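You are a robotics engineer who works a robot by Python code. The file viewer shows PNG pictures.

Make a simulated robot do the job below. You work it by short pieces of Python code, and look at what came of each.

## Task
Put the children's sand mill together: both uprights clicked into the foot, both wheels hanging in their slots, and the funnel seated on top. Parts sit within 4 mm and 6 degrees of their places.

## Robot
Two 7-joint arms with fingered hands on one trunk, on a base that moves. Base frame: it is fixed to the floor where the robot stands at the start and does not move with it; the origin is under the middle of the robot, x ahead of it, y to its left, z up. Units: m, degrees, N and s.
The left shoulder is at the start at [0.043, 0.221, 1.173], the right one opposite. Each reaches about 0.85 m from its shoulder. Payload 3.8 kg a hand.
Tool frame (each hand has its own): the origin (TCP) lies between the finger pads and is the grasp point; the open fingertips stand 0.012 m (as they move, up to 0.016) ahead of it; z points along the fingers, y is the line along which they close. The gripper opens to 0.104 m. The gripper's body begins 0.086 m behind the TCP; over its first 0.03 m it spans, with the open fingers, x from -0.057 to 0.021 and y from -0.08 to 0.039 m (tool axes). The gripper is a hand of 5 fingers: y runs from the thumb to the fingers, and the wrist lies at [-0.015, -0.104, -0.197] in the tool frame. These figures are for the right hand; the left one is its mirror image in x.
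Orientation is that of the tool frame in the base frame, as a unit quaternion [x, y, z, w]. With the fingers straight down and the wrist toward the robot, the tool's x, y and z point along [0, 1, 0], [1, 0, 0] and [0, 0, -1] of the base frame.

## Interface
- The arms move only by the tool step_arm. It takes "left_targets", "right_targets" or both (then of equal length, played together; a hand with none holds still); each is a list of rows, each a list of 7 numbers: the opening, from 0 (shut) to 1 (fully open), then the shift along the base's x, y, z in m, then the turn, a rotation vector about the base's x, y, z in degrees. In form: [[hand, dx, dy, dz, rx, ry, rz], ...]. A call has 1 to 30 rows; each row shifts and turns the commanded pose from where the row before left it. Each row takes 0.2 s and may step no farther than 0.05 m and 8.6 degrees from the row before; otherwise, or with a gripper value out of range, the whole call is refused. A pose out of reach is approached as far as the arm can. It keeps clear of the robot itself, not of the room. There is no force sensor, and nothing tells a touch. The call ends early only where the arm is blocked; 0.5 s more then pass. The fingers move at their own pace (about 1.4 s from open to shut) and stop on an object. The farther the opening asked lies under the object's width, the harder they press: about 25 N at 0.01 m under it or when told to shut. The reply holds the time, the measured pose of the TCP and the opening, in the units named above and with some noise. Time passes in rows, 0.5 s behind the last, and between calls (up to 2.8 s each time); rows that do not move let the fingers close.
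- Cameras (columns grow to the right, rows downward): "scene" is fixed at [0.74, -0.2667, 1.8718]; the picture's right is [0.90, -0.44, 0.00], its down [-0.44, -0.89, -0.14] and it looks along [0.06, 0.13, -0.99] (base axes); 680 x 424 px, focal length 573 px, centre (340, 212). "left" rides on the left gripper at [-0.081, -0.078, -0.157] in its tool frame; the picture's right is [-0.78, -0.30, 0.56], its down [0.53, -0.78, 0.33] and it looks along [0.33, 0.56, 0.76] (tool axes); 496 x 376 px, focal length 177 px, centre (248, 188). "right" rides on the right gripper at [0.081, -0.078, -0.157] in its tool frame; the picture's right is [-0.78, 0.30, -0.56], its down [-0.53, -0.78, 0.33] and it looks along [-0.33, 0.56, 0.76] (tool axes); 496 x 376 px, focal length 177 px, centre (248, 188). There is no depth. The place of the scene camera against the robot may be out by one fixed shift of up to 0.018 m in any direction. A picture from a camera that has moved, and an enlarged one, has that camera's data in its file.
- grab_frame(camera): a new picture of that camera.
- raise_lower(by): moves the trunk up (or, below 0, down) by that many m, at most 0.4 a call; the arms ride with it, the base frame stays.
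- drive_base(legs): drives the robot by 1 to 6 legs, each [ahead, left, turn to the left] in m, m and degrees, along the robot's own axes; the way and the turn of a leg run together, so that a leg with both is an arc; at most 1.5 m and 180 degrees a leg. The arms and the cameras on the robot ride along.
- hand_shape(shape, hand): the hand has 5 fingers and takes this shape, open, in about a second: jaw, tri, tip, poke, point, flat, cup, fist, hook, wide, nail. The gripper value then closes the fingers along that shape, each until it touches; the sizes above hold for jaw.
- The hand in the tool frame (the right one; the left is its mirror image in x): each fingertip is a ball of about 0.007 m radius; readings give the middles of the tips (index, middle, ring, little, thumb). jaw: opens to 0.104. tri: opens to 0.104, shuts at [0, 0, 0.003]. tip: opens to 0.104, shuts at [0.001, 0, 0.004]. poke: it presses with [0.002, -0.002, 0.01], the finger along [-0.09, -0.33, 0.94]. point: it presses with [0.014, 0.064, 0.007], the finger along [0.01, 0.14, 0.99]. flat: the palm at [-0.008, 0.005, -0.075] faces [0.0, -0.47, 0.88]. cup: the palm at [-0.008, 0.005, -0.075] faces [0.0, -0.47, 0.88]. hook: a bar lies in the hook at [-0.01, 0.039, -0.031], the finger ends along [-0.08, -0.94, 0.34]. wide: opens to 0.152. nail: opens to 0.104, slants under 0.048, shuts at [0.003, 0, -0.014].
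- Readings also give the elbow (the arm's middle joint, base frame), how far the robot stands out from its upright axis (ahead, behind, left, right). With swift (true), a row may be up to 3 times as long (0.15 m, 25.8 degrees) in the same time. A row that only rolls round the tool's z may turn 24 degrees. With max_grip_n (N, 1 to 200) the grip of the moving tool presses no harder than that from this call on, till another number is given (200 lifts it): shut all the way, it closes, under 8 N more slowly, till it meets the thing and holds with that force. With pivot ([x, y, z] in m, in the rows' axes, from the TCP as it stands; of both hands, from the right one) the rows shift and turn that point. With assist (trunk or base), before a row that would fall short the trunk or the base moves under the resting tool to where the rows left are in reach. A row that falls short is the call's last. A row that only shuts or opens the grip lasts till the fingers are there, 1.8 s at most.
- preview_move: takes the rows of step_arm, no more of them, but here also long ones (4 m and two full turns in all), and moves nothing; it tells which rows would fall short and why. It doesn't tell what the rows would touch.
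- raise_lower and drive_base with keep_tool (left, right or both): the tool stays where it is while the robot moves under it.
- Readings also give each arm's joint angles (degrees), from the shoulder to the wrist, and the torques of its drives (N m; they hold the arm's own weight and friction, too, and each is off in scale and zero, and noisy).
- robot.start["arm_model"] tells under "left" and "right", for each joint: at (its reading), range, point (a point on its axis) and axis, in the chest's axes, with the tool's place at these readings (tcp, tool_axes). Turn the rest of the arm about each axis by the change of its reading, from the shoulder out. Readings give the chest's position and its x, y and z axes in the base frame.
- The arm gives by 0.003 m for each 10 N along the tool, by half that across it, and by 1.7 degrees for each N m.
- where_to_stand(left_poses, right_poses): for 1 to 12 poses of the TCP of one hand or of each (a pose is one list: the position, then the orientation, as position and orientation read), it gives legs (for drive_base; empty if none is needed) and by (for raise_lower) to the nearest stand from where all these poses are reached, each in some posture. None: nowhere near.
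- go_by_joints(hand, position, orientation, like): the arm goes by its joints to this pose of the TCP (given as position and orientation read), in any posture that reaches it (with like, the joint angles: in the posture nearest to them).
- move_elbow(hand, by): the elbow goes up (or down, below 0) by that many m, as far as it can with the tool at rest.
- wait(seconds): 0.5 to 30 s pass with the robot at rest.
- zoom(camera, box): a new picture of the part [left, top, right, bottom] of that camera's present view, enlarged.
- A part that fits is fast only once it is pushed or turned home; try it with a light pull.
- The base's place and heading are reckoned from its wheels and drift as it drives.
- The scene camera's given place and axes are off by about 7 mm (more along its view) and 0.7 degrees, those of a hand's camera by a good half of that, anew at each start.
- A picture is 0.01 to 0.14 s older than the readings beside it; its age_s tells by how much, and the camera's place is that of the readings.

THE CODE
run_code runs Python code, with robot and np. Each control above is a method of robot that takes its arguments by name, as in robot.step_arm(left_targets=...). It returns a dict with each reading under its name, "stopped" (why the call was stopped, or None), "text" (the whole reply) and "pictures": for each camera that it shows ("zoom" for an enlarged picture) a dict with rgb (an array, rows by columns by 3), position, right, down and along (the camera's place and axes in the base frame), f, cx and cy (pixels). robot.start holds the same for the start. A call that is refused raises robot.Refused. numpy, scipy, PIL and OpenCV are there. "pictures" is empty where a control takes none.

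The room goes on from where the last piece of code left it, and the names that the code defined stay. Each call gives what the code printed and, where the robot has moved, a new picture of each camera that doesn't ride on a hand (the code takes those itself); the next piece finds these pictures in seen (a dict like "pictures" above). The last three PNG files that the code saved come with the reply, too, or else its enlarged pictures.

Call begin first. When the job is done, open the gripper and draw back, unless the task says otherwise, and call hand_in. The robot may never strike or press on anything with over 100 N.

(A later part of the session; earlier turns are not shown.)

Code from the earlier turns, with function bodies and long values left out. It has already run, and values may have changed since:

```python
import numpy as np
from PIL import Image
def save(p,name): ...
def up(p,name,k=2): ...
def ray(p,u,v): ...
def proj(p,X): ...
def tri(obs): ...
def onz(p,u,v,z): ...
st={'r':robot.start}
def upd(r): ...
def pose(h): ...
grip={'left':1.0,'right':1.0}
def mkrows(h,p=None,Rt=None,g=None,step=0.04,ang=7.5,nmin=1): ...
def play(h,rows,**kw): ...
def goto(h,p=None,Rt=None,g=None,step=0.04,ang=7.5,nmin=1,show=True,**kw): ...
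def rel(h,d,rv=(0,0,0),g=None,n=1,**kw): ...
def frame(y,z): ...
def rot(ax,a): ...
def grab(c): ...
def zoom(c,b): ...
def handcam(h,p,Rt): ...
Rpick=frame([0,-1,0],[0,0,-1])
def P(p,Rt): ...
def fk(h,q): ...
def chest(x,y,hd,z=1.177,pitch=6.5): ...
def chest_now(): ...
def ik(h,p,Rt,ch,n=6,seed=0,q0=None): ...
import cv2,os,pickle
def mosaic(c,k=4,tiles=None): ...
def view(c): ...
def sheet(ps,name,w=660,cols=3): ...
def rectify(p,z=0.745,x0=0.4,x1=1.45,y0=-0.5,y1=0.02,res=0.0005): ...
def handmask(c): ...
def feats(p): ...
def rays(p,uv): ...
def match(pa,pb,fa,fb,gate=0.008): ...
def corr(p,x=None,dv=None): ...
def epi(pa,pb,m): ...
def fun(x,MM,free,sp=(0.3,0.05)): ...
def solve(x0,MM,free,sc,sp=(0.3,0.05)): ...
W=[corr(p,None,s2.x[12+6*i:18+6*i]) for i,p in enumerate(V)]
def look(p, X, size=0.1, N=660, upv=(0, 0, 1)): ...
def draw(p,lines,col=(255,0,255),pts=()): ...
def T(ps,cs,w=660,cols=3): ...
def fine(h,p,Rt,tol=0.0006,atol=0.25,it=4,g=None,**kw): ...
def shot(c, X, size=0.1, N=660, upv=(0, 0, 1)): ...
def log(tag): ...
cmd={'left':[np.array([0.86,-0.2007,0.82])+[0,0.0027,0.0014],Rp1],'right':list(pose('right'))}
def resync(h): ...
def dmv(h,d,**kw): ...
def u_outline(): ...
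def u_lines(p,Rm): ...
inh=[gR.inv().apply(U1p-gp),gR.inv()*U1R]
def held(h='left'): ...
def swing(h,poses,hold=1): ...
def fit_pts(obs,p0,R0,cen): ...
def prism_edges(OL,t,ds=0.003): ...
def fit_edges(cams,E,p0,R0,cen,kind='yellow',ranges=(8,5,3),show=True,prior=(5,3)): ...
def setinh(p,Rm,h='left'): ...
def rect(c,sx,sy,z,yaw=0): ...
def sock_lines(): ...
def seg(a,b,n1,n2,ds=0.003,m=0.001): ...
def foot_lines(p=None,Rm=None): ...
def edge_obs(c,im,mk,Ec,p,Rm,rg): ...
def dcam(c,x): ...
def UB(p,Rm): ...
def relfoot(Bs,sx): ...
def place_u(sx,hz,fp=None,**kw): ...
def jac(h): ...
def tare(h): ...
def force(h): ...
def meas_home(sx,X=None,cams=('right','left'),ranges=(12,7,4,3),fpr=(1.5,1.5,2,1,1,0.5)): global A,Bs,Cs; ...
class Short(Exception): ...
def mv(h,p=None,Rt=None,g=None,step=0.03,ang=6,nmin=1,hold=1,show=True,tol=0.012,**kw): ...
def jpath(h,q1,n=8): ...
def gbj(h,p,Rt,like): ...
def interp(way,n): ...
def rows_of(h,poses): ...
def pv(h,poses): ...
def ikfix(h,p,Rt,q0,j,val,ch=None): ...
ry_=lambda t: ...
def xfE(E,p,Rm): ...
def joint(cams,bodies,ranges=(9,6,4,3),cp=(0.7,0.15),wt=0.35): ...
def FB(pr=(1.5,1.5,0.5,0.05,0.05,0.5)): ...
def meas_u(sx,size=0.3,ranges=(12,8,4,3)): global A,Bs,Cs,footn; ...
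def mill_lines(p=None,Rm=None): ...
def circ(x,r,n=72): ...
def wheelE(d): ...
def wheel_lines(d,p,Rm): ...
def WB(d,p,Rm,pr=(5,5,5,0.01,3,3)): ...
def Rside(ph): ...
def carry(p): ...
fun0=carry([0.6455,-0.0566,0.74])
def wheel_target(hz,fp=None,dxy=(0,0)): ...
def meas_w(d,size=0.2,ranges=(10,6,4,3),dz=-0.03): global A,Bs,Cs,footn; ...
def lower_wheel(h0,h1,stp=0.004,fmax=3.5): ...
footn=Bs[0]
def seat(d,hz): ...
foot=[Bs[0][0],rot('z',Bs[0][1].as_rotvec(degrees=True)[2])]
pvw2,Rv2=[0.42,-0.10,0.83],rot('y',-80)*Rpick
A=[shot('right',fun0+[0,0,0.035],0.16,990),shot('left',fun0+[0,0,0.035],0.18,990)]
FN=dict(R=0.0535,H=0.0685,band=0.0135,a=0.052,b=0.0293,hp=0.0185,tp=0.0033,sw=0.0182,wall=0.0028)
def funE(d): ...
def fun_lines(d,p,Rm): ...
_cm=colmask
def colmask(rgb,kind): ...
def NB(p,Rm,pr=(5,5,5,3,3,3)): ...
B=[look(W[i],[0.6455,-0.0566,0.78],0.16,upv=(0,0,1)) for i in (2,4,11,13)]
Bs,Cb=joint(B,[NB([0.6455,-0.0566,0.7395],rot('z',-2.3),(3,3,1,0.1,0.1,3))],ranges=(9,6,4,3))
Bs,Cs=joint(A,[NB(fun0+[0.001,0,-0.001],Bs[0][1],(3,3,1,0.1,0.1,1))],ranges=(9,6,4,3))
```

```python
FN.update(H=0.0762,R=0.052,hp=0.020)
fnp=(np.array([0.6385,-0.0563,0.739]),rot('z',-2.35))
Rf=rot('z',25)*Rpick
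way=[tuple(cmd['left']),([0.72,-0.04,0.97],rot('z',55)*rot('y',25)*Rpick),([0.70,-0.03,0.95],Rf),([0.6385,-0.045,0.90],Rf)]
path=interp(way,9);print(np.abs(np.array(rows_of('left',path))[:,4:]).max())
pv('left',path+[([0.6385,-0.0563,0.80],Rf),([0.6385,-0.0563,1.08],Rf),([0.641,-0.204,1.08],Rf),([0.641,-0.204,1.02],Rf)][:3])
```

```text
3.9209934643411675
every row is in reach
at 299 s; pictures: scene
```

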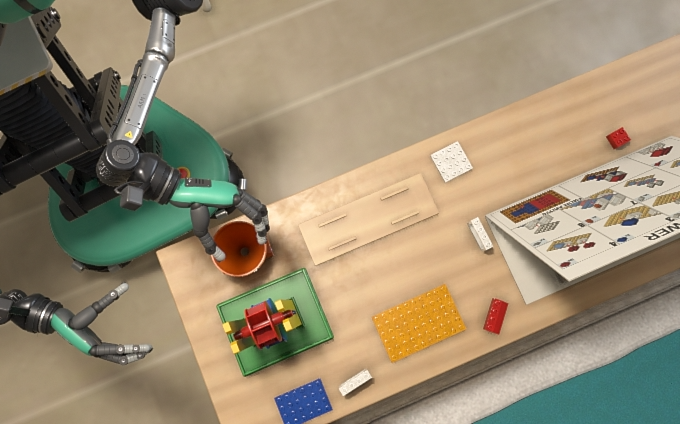

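```python
swing('left',path)
r=upd(robot.hand_shape(shape='wide',hand='left'));grip['left']=1.0;print(r['left_gripper_width'],r['left_fingertips'],r['left_position'])
for g in (0.66,0.72,0.83):
    r=mv('left',g=g,hold=2);print(g,r['left_fingertips'])
A=[shot('right',fnp[0]+[0,0,0.11],0.26),shot('left',fnp[0]+[0,0,0.09],0.22)]
sheet([draw(a,fun_lines(FN,*fnp),(0,255,255)) for a in A],'a.png')
```

```text
left [ 0.6389 -0.0441  0.8989] err [ 0.4  0.9 -1.1] [-0.1 -0.1 -0.2] w 0.0553 q [ 11  56 -28 126  19 -82  66] elbow [0.8053, 0.3177, 1.0753]
0.1514 [[-0.0061, 0.0814, -0.0139], [0.0115, 0.0818, -0.0129], [0.027, 0.0785, -0.0145], [0.0451, 0.075, -0.0345], [0.0015, -0.0824, -0.0126]] [0.639, -0.0439, 0.8987]
left [ 0.639  -0.0439  0.8987] err [ 0.5  1.1 -1.3] [-0.1 -0.  -0.2] w 0.0981 q [ 11  56 -28 126  19 -82  66]
0.66 [[-0.0059, 0.0567, 0.0042], [0.0102, 0.0579, 0.0043], [0.0265, 0.0577, -0.0002], [0.0433, 0.056, -0.0186], [0.0, -0.058, 0.002]]
left [ 0.639  -0.0439  0.8987] err [ 0.5  1.1 -1.3] [-0.1 -0.  -0.2] w 0.1084 q [ 11  56 -28 126  19 -82  66]
0.72 [[-0.0057, 0.0612, 0.0021], [0.011, 0.0608, 0.0017], [0.0267, 0.0614, -0.0014], [0.0433, 0.0594, -0.0204], [0.0009, -0.0622, 0.0004]]
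left [ 0.639  -0.0439  0.8987] err [ 0.5  1.1 -1.3] [-0.1 -0.  -0.2] w 0.1262 q [ 11  56 -28 126  19 -82  66]
0.83 [[-0.0061, 0.0687, -0.0028], [0.0111, 0.0705, -0.0032], [0.0263, 0.0698, -0.0059], [0.0426, 0.0656, -0.0272], [-0.0002, -0.0703, -0.0049]]
at 311 s; pictures: scene, a.png
```

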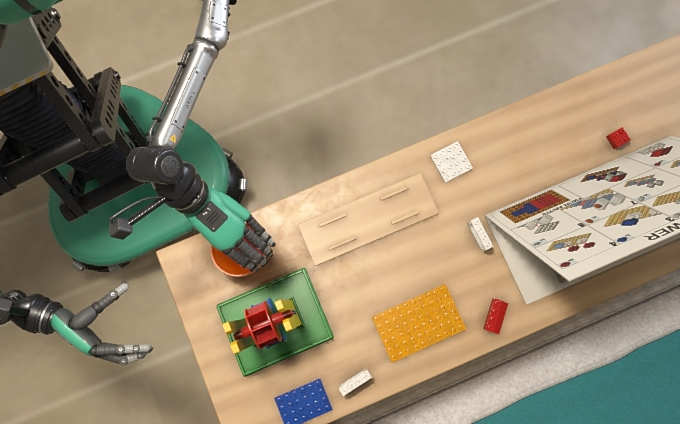

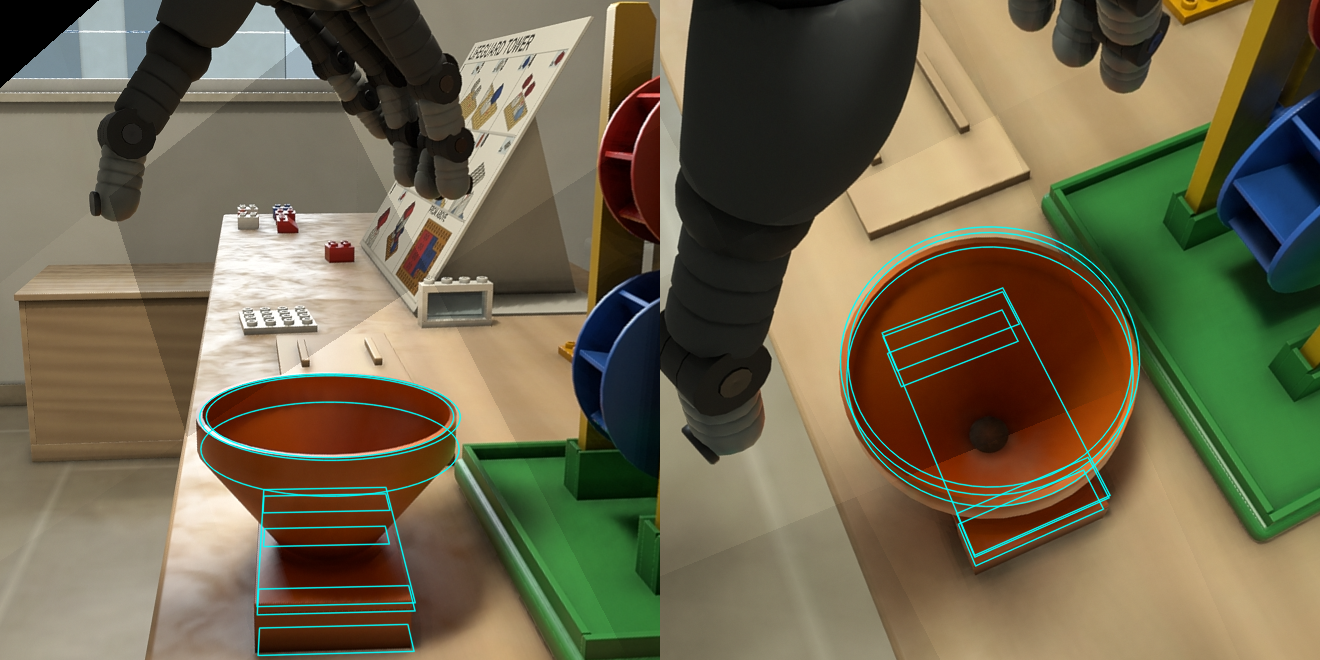

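```python
A=[shot('right',fnp[0]+[0,0,0.04],0.16),shot('left',fnp[0]+[0,0,0.04],0.16)]
Bs,Cs=joint(A,[NB(fnp[0]+[-0.002,0,0],fnp[1],(3,3,0.7,0.1,0.1,1))],ranges=(10,6,4,3));print(Bs[0][0],Bs[0][1].as_rotvec(degrees=True))
sheet([draw(a,fun_lines(FN,*Bs[0]),(0,255,255)) for a in Cs],'b.png')
fnp=Bs[0]
GF=np.r_[fnp[0][:2],0.809]-Rf.apply([0.004,0,0])
mv('left',GF+[0,0,0.04],step=0.015);tare('left')
mv('left',GF,step=0.006,hold=3);print(force('left'))
A=[shot('right',fnp[0]+[0,0,0.06],0.2),shot('left',fnp[0]+[0,0,0.07],0.2)]
sheet(A,'a.png')
```

```text
n [289, 293] med 0.43 cams [-1.88  0.05 -0.22  0.13  0.05 -0.    1.78 -0.13  0.87 -0.04 -0.19  0.03]
[ 0.6384 -0.0548  0.7383] [-0.0611 -0.0112 -2.3152]
left [ 0.6363 -0.0574  0.8494] err [ 1.6 -0.9  0.4] [-0.1 -0.1 -0.2] w 0.1262 q [ 11  51 -32 118  13 -76  66]
left [ 0.6353 -0.0561  0.8076] err [ 0.6  0.4 -1.4] [-0.1 -0.  -0.2] w 0.1262 q [ 10  49 -35 113   9 -70  67]
[-0.1 -1.7 -1.7]
at 315 s; pictures: scene, b.png, a.png
```

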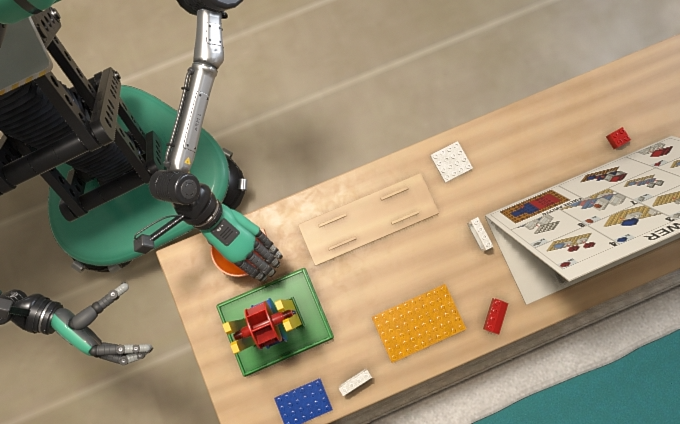

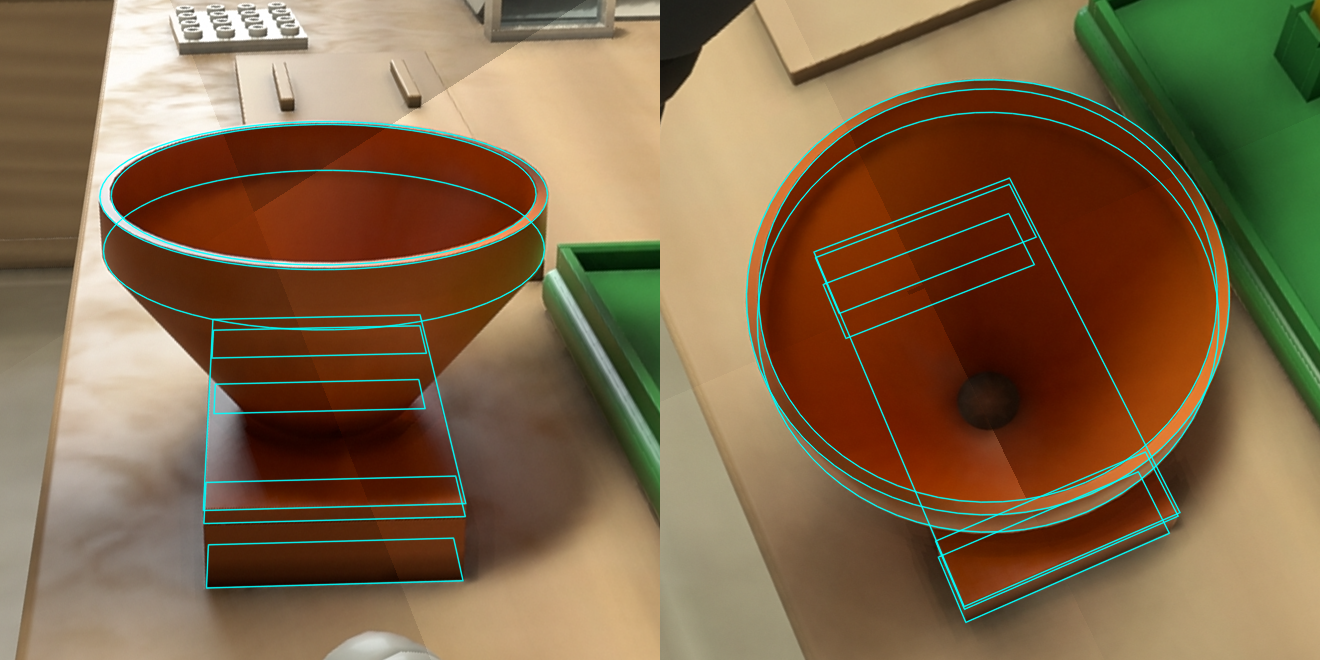

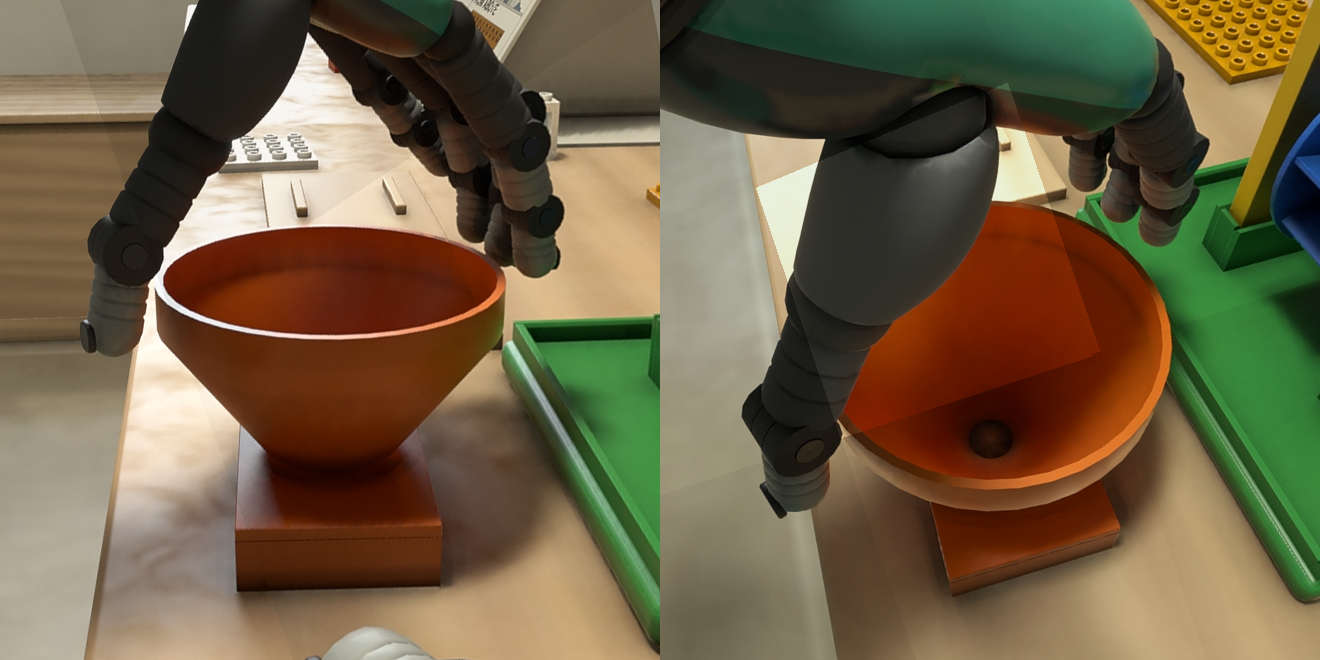

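```python
dmv('left',[-0.0015,0,0.0005],hold=2)
for g in (0.74,0.68,0.63,0.55): r=mv('left',g=g,hold=2); print(r['left_fingertips'])
setinh(*fnp)
r=dmv('left',[0,0,0.03],step=0.005,hold=2);print(r['left_fingertips'])
A=[shot(c,held()[0]+[0,0,0.045],0.17,990) for c in('right','left')]
sheet([draw(a,fun_lines(FN,*held()),(0,255,255)) for a in A],'a.png',990,2)
```

```text
left [ 0.6342 -0.0564  0.8079] err [ 1.   0.1 -1.6] [-0.1 -0.  -0.2] w 0.1262 q [ 10  49 -35 113   9 -71  68]
left [ 0.6343 -0.0565  0.8079] err [ 1.1 -0.  -1.6] [-0.1 -0.  -0.2] w 0.1126 q [ 10  49 -35 113   9 -71  68]
[[-0.0061, 0.061, -0.0003], [0.011, 0.0629, 0.0016], [0.0269, 0.0637, -0.0022], [0.0435, 0.0611, -0.0221], [0.0009, -0.0636, -0.0004]]
left [ 0.6343 -0.0566  0.8083] err [ 1.1 -0.1 -1.2] [ 0.   0.  -0.2] w 0.1006 q [ 10  49 -35 113   9 -71  68]
[[-0.006, 0.0605, 0.0012], [0.0106, 0.0589, 0.0049], [0.0266, 0.056, 0.0001], [0.0425, 0.0543, -0.0173], [-0.0002, -0.0577, 0.0022]]
left [ 0.6342 -0.0569  0.8111] err [ 1.  -0.4  1.6] [-0.3 -0.1 -0. ] w 0.1011 q [ 10  49 -35 113   9 -71  68]
[[-0.0062, 0.0597, 0.003], [0.0117, 0.0563, 0.0044], [0.0271, 0.0527, 0.0003], [0.0422, 0.0516, -0.0169], [-0.0004, -0.0585, 0.002]]
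left [ 0.6344 -0.0573  0.8102] err [ 1.2 -0.8  0.7] [-0.2 -0.2 -0. ] w 0.0989 q [ 10  49 -35 113   9 -71  68]
[[-0.0062, 0.0597, 0.003], [0.0118, 0.058, 0.004], [0.028, 0.0529, 0.0004], [0.0422, 0.0516, -0.0169], [0.0005, -0.0571, 0.0025]]
left [ 0.6353 -0.0567  0.8398] err [ 2.1 -0.2  0.3] [ 0.  -0.1 -0. ] w 0.0989 q [ 11  50 -33 117  12 -74  66]
[[-0.0062, 0.0597, 0.003], [0.0118, 0.058, 0.004], [0.026, 0.0535, 0.0002], [0.0422, 0.0516, -0.0169], [0.0005, -0.0571, 0.0025]]
at 322 s; pictures: scene, a.png
```

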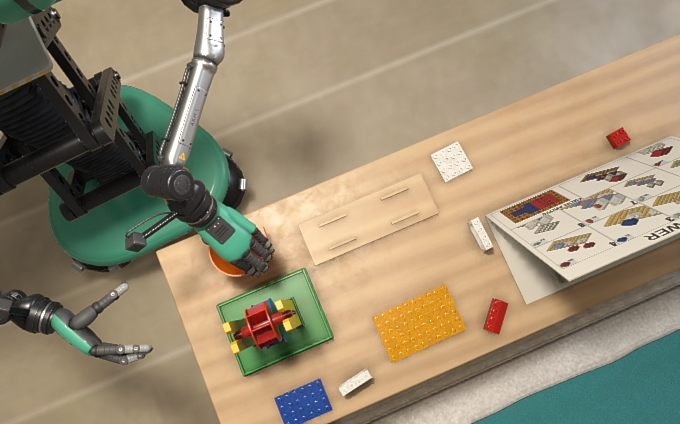

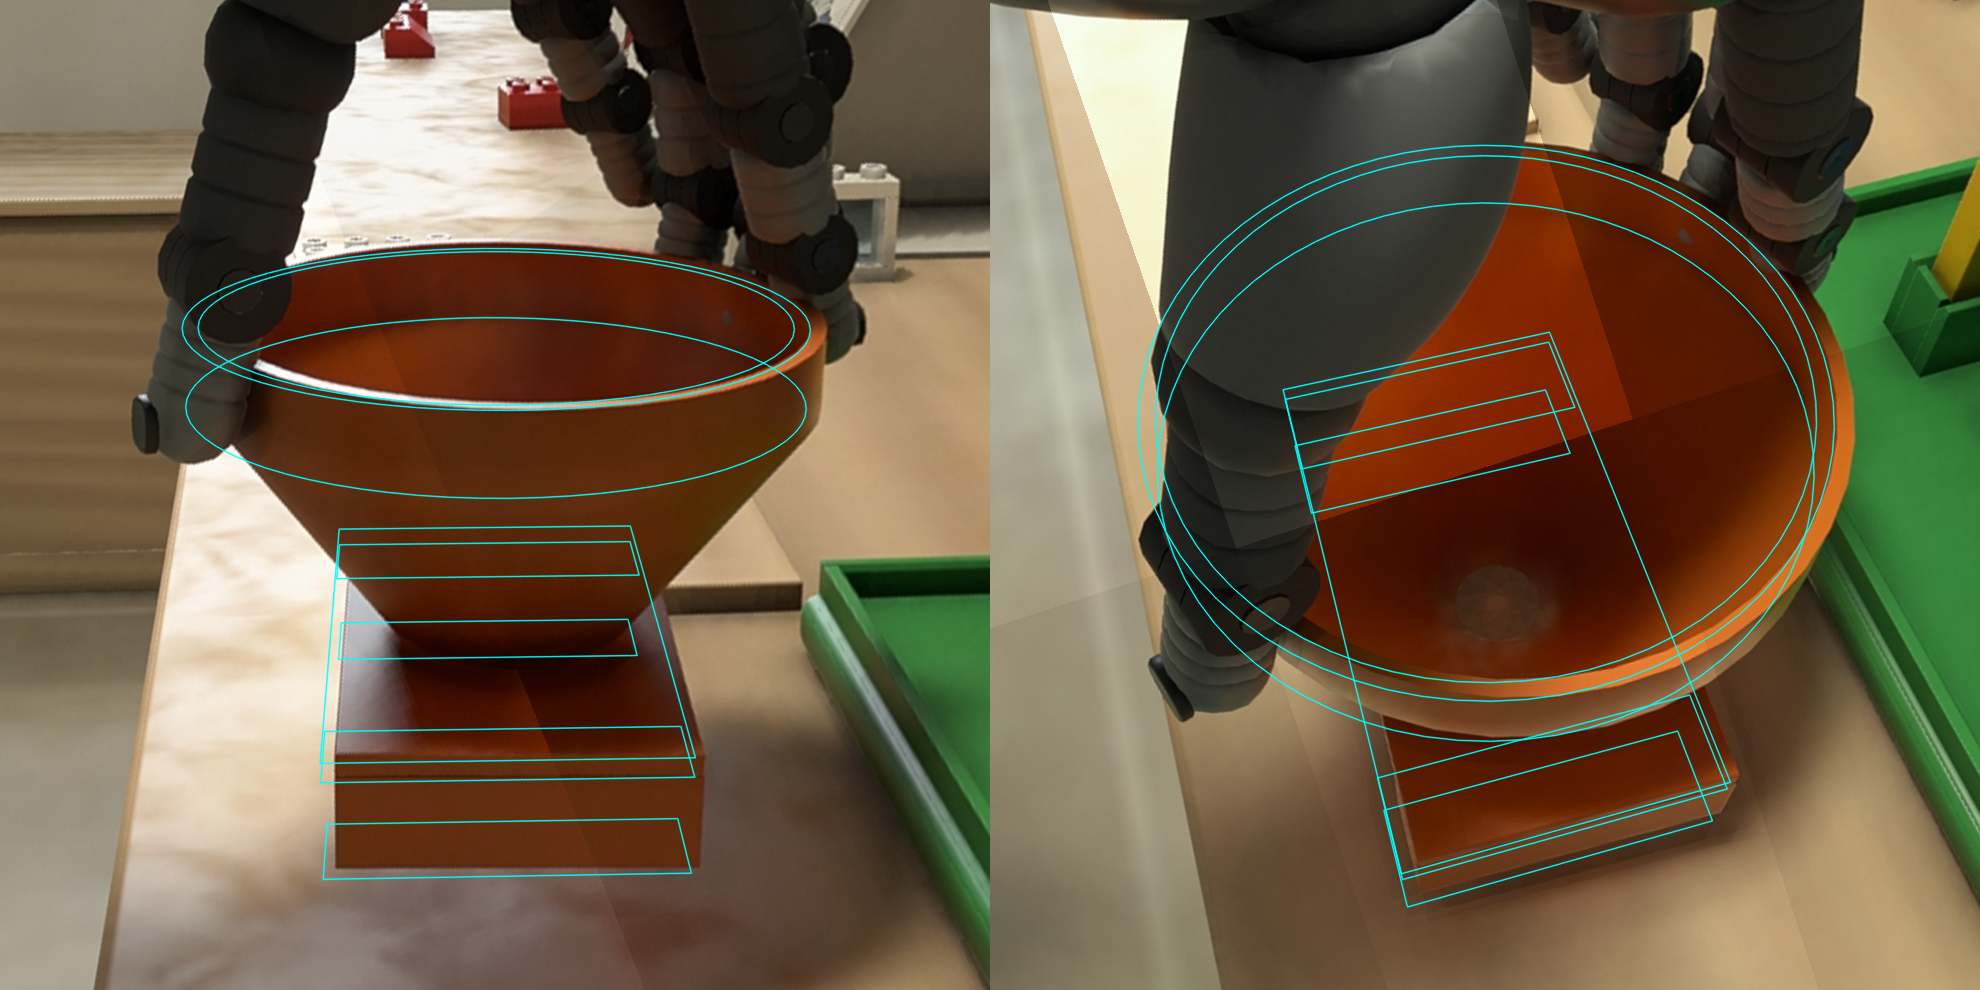

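```python
Bs,Cs=joint(A,[NB(held()[0]+[0,-0.002,0.001],held()[1])],ranges=(14,9,5,3));print(Bs[0][0],Bs[0][1].as_rotvec(degrees=True));setinh(*Bs[0])
def fun_target(hz,fp=None):
    fp,fR=foot if fp is None else fp
    Rh=fR*inh[1].inv();return fp+fR.apply([0,0,hz])-Rh.apply(inh[0]),Rh
pT,RT=fun_target(0.222+0.03)
path=interp([tuple(cmd['left']),([0.637,-0.06,pT[2]+0.03],RT)],14)
pv('left',path+[(pT,RT),fun_target(0.2)]);swing('left',path,hold=2)
pvw3,Rv3=[0.45,-0.13,0.91],rot('z',0)*rot('y',-105)*Rpick
pv('right',[(pvw3,Rv3)])
mv('right',pvw3,Rv3,hold=2)
A=[shot(c,held()[0]+[0,0,0.03],0.17,990) for c in('right','left')]
sheet([draw(a,fun_lines(FN,*held()),(0,255,255)) for a in A],'a.png',990,2)
im=(255*(A[0]['rgb']/255.)**0.55).astype(np.uint8);Image.fromarray(im).save('b.png')
```

```text
n [270, 220] med 0.39 cams [-1.46 -0.21 -0.54  0.04 -0.   -0.09  1.41  0.23  0.58 -0.03  0.05  0.06]
[ 0.6422 -0.057   0.7671] [ 0.7026 -0.9305 -2.8401]
every row is in reach
left [ 0.6386 -0.0593  1.1071] err [ 1.6  0.7 -1.4] [-0.2 -0.1 -0.2] w 0.0997 q [  45   55  -25  129   43 -110   63] elbow [0.8108, 0.2331, 1.1295]
every row is in reach
right [ 0.4486 -0.1325  0.9125] err [-1.4 -2.5  2.5] [ 0.1 -0.1  0.1] w 0.1034 q [  9  -3 -15  68 127 -42 -30]
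at 327 s; pictures: scene, a.png, b.png
```

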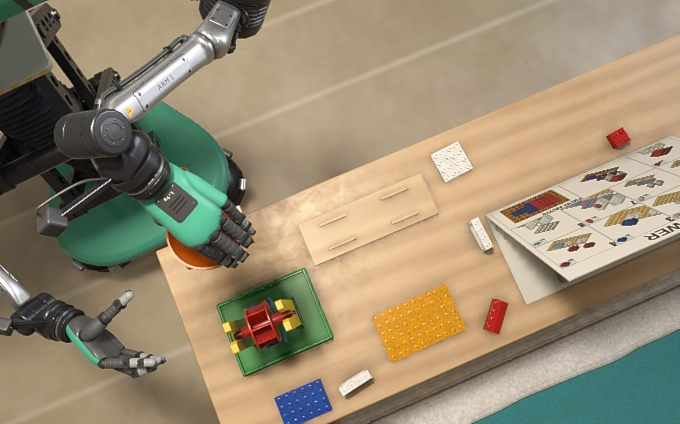

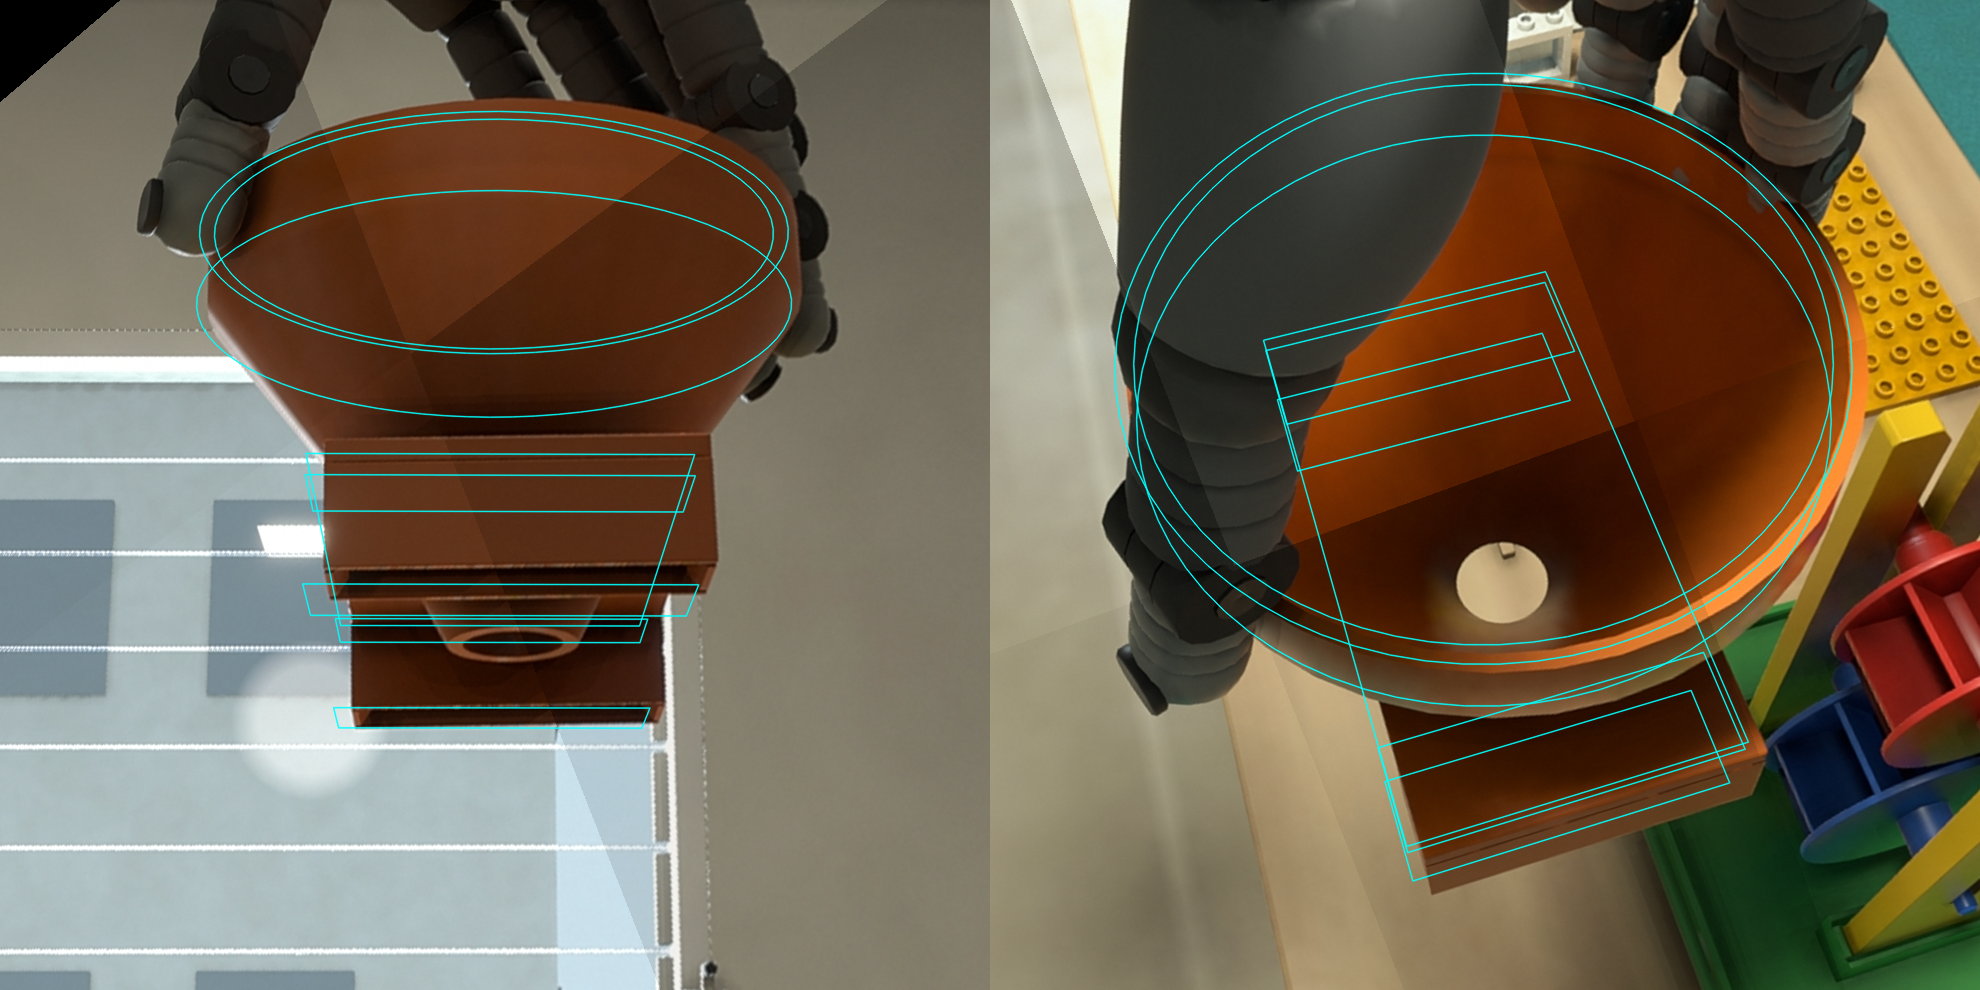

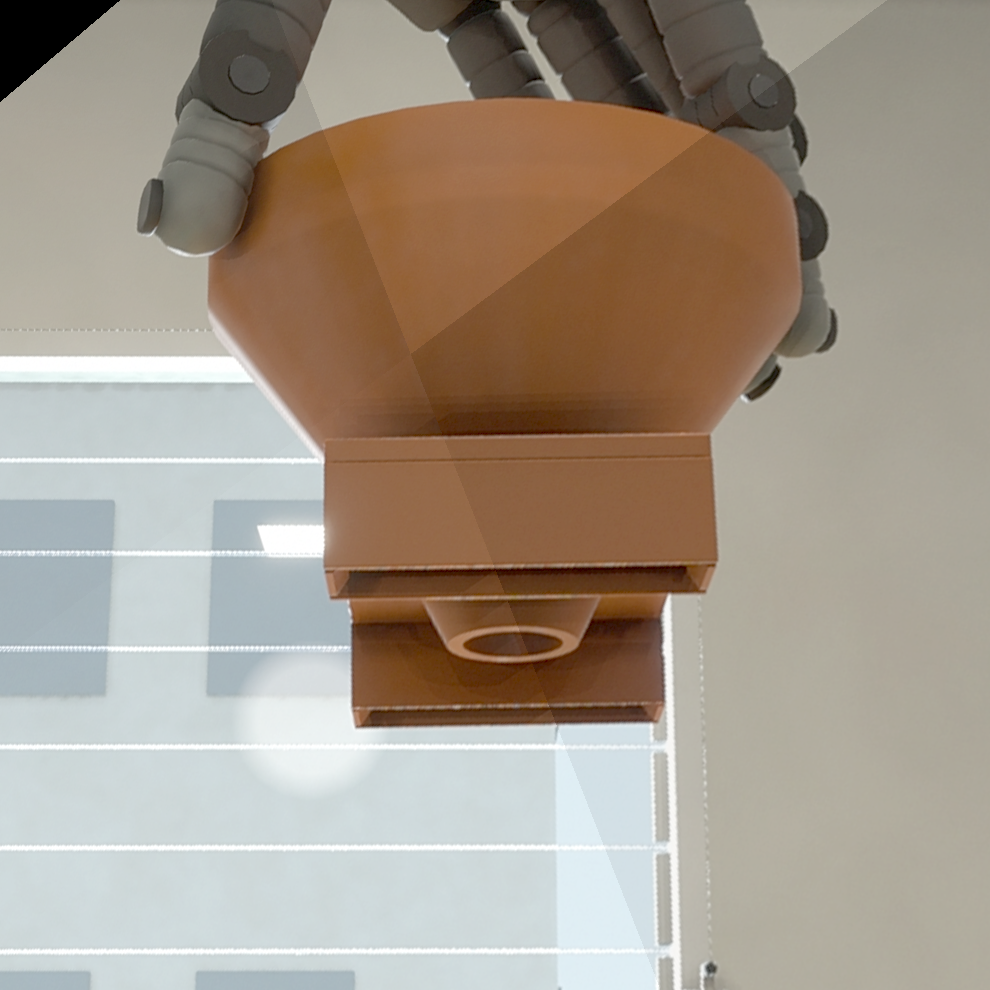

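```python
a,b,hp=FN['a'],FN['b'],FN['hp']
obs=[(A[0],X,uv) for X,uv in [((-a,b,hp),(326,440)),((-a,-b,hp),(710,433)),((-a,b,0),(324,566)),((-a,-b,0),(718,561)),((a,b,0),(355,727)),((a,-b,0),(660,722))]]
obs+=[(A[1],X,(uv[0]-990,uv[1])) for X,uv in [((-a,b,hp),(1425,857)),((-a,-b,hp),(1767,750)),((-a,b,0),(1431,894)),((-a,-b,0),(1753,794))]]
pf,Rf_=fit_pts(obs,*held(),np.array([0,0,0.03]));print(pf,Rf_.as_rotvec(degrees=True))
Bs,Cs=joint(A,[NB(pf,Rf_)],ranges=(9,5,3));print(Bs[0][0],Bs[0][1].as_rotvec(degrees=True));setinh(*Bs[0])
sheet([draw(a_,fun_lines(FN,*Bs[0]),(0,255,255)) for a_ in Cs],'b.png',990,2)
pT,RT=fun_target(0.222+0.02)
path=interp([tuple(cmd['left']),(pT+[0,0,0.015],RT),(pT,RT)],9)
pv('left',path);swing('left',path,hold=2)
def meas_f(size=0.24,ranges=(12,7,4,3),dz=-0.015,keep=True):
    global A,Bs,Cs,footn
    p,Rm=held();X=p+[0,0,dz]
    A=[shot('right',X,size,990),shot('left',X+[0,0,0.02],size,990)]
    Bs,Cs=joint(A,[FB(),NB(p,Rm)],ranges=ranges,cp=(1.2,0.15))
    fp,fR=Bs[0];dd=fR.inv().apply(Bs[1][0]-fp)
    print('funnel vs foot mm',np.round(dd*1000,1),'turn',np.round((fR.inv()*Bs[1][1]).as_rotvec(degrees=True),2),'foot',fp,np.round(fR.as_rotvec(degrees=True),2))
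    if keep: setinh(*Bs[1]);footn=Bs[0]
    sheet([draw(draw(a,fun_lines(FN,*Bs[1]),(0,255,255)),mill_lines(*Bs[0]),(255,255,255)) for a in Cs],'a.png',990,2)
meas_f()
```

```text
pt res [-6.3 -2.2  1.  -1.  -5.1  2.2  0.1  0.9 -0.5  0.3  0.   0.1 -0.4 -0.1  4.2  0.8  1.1 -1.4  0.2 -0.9]
[ 0.6408 -0.0634  1.0349] [-1.107   1.2929 -0.1334]
n [297, 220] med 0.35 cams [-0.89  0.13 -0.34  0.04  0.    0.03  0.86 -0.13  0.34 -0.08 -0.15  0.02]
[ 0.6422 -0.0633  1.0349] [-1.1168  1.1802  0.0755]
every row is in reach
left [ 0.6378 -0.2027  1.0656] err [ 1.3 -0.9 -1.9] [-0.   0.1  0. ] w 0.1044 q [ 60  39 -42  96  32 -96  54] elbow [0.7504, 0.1587, 1.1344]
n [0, 108, 166, 145, 57, 0, 139, 119] med 0.56 cams [ 0.63 -0.21 -1.8  -0.11  0.06 -0.08 -0.19  0.82  2.55  0.22  0.14  0.12]
funnel vs foot mm [  3.9   0.4 238.4] turn [-1.46 -0.31  0.06] foot [ 0.6407 -0.2052  0.7536] [ 0.   -0.01  0.35]
at 331 s; pictures: scene, b.png, a.png
```

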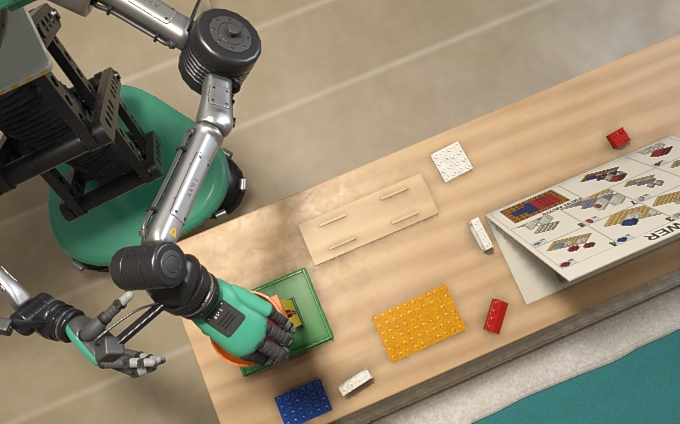

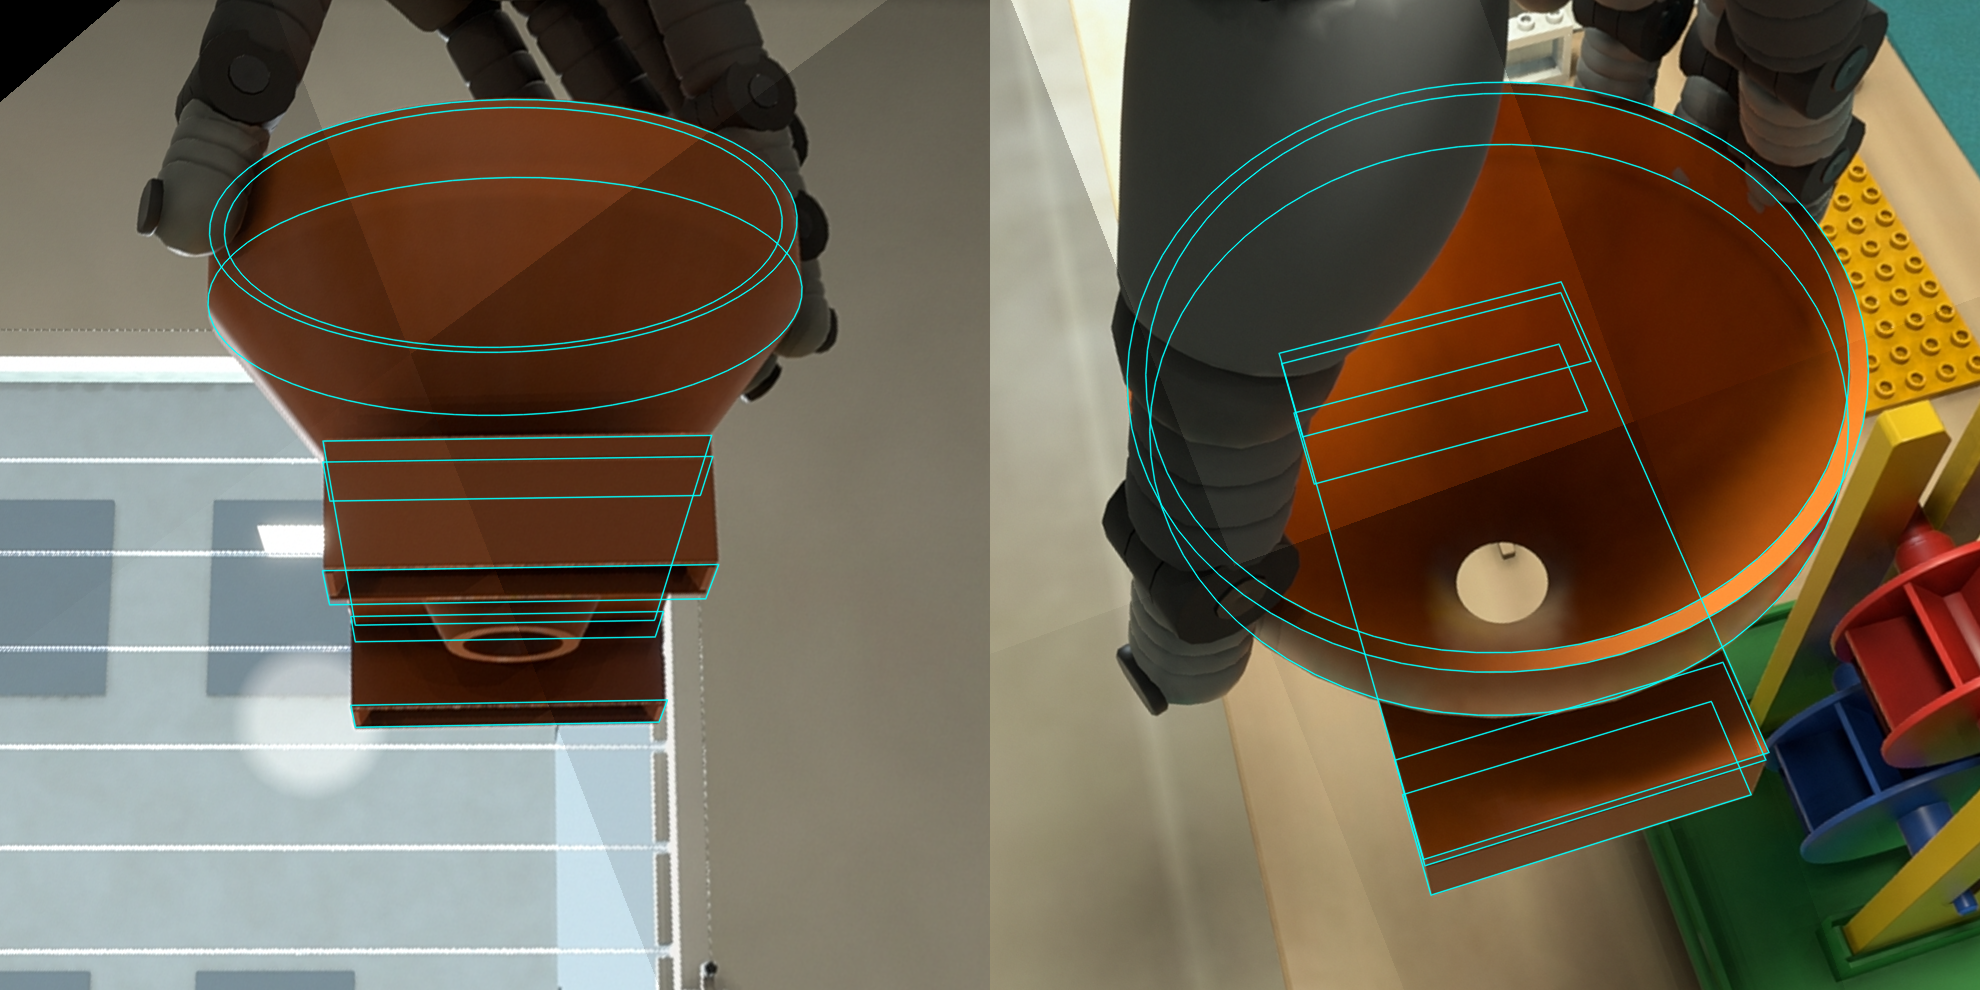

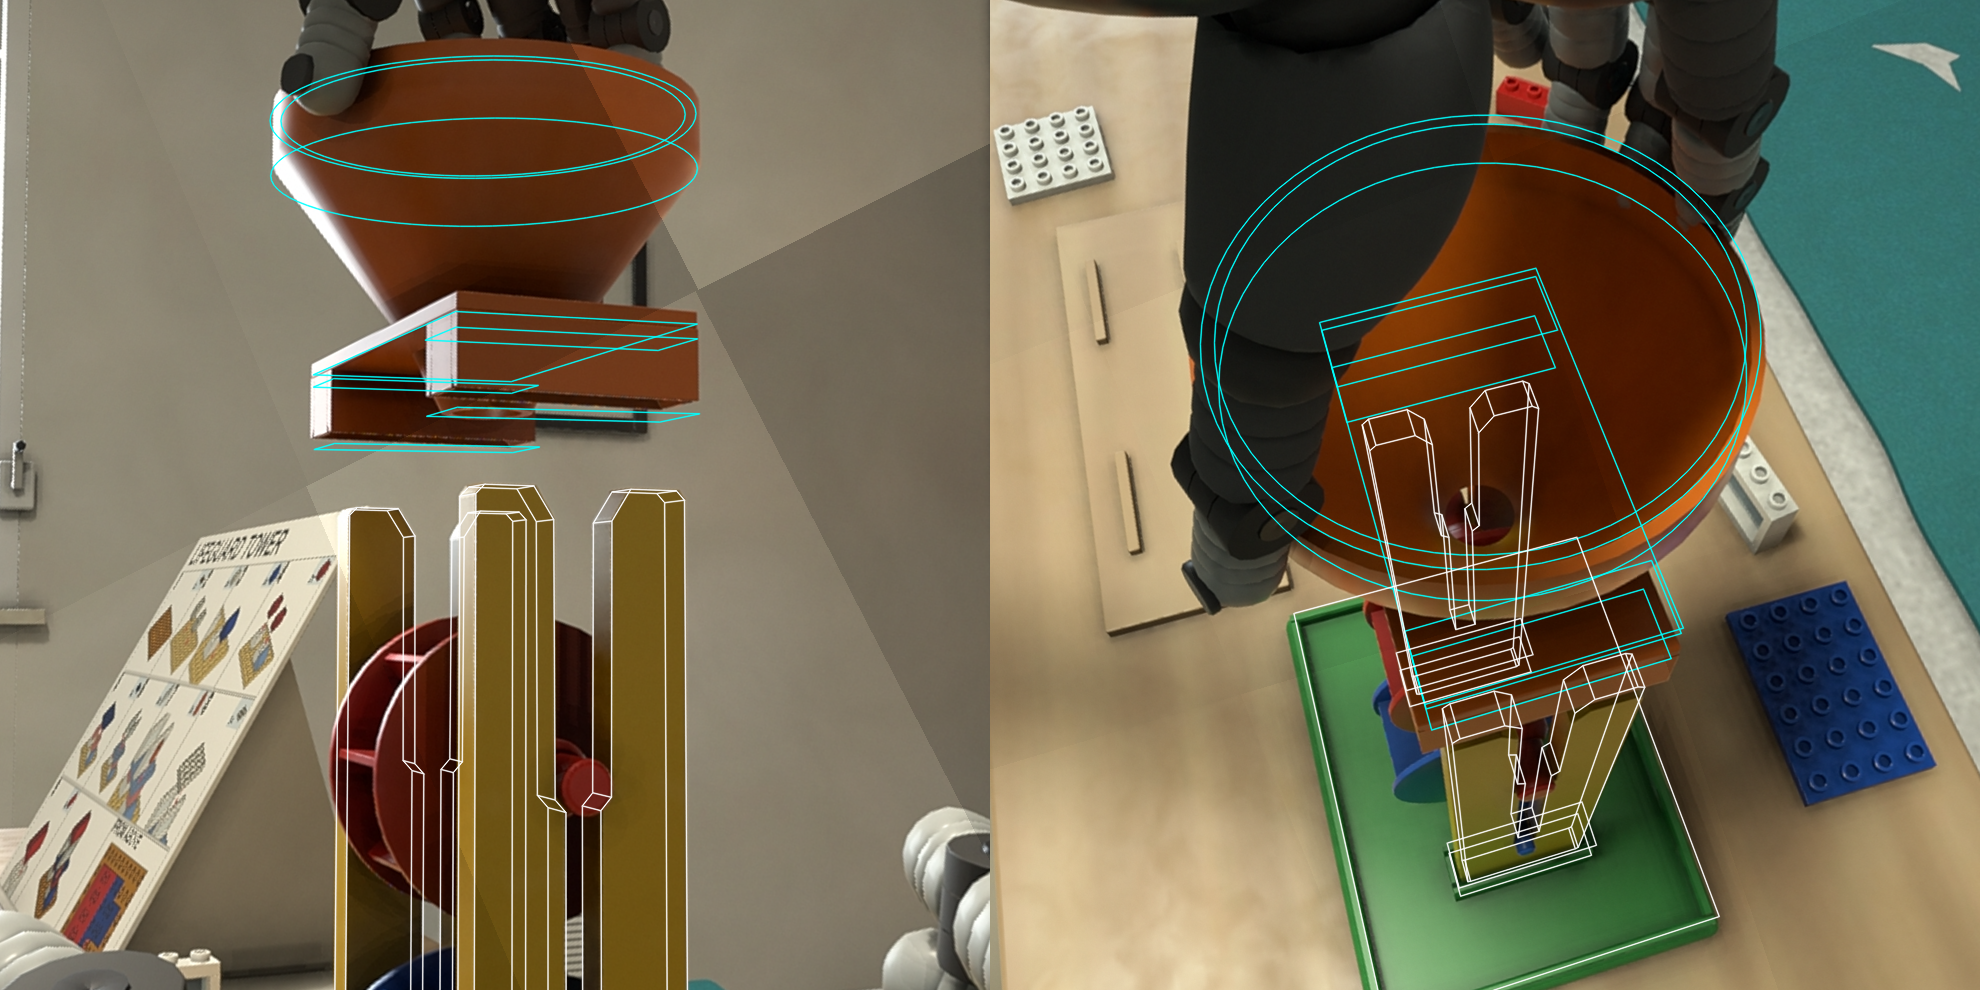

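```python
print(st['r']['left_fingertips'],st['r']['left_gripper_width'])
a,b,hp=FN['a'],FN['b'],FN['hp']
obs=[(A[0],X,uv) for X,uv in [((-a,b,hp),(457,292)),((-a,-b,hp),(697,313)),((-a,b,0),(457,384)),((-a,-b,0),(700,401)),((a,b,hp),(312,362)),((a,b,0),(313,437))]]
obs+=[(A[1],X,(uv[0]-990,uv[1])) for X,uv in [((-a,b,0),(1421,751)),((-a,-b,0),(1669,678))]]
pf,Rf_=fit_pts(obs,*held(),np.array([0,0,0.03]));print(pf,Rf_.as_rotvec(degrees=True))
Bs,Cs=joint(A,[FB(),NB(pf,Rf_)],ranges=(8,5,3),cp=(1.2,0.15))
fp,fR=Bs[0];print(np.round(fR.inv().apply(Bs[1][0]-fp)*1000,1),np.round((fR.inv()*Bs[1][1]).as_rotvec(degrees=True),2),fp,fR.as_rotvec(degrees=True))
setinh(*Bs[1]);footn=Bs[0];print(inh[0],inh[1].as_euler('zyx',degrees=True))
sheet([draw(draw(a_,fun_lines(FN,*Bs[1]),(0,255,255)),mill_lines(*Bs[0]),(255,255,255)) for a_ in Cs],'b.png',990,2)
r=upd(robot.wait(seconds=2));print(r['left_fingertips'],r['left_gripper_width'])
meas_f(ranges=(8,5,3));print(inh[0],inh[1].as_euler('zyx',degrees=True))
```

```text
[[-0.0057, 0.0578, 0.0035], [0.0116, 0.0573, 0.0042], [0.026, 0.0535, 0.0002], [0.0422, 0.0516, -0.0169], [0.0001, -0.0578, 0.0016]] 0.1044
pt res [ 0.1 -1.   4.6 -2.1  0.   3.8  2.5  0.6  0.6 -0.1 -0.9  0.3 -3.1  0.1 -2.3 -0.8]
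[ 0.6395 -0.2023  0.9963] [-0.0666 -0.0283  0.5382]
n [0, 127, 168, 158, 62, 0, 272, 221] med 0.5 cams [-0.71  0.37 -0.69 -0.06  0.26 -0.09  1.12  0.32  0.89  0.01  0.03  0.12]
[ -0.1   3.1 240.5] [-0.02  0.46  0.27] [ 0.6407 -0.2052  0.7537] [ 0.0139 -0.0393  0.5385]
[0.0023 0.0011 0.0714] [-27.682    0.5415 179.9948]
[[-0.0057, 0.0578, 0.0035], [0.0104, 0.0569, 0.0057], [0.026, 0.0535, 0.0002], [0.0422, 0.0516, -0.0169], [0.0001, -0.0578, 0.0016]] 0.1046
n [0, 128, 173, 169, 59, 0, 268, 221] med 0.55 cams [-0.66  0.37 -0.8  -0.07  0.23 -0.1   1.02  0.38  0.89 -0.   -0.02  0.13]
funnel vs foot mm [ -0.2   3.8 240.3] turn [0.34 0.36 0.19] foot [ 0.6409 -0.2054  0.7537] [ 0.02 -0.03  0.55]
[0.0027 0.0006 0.0717] [ -27.7509    0.288  -179.7223]
at 333 s; pictures: scene, b.png, a.png
```

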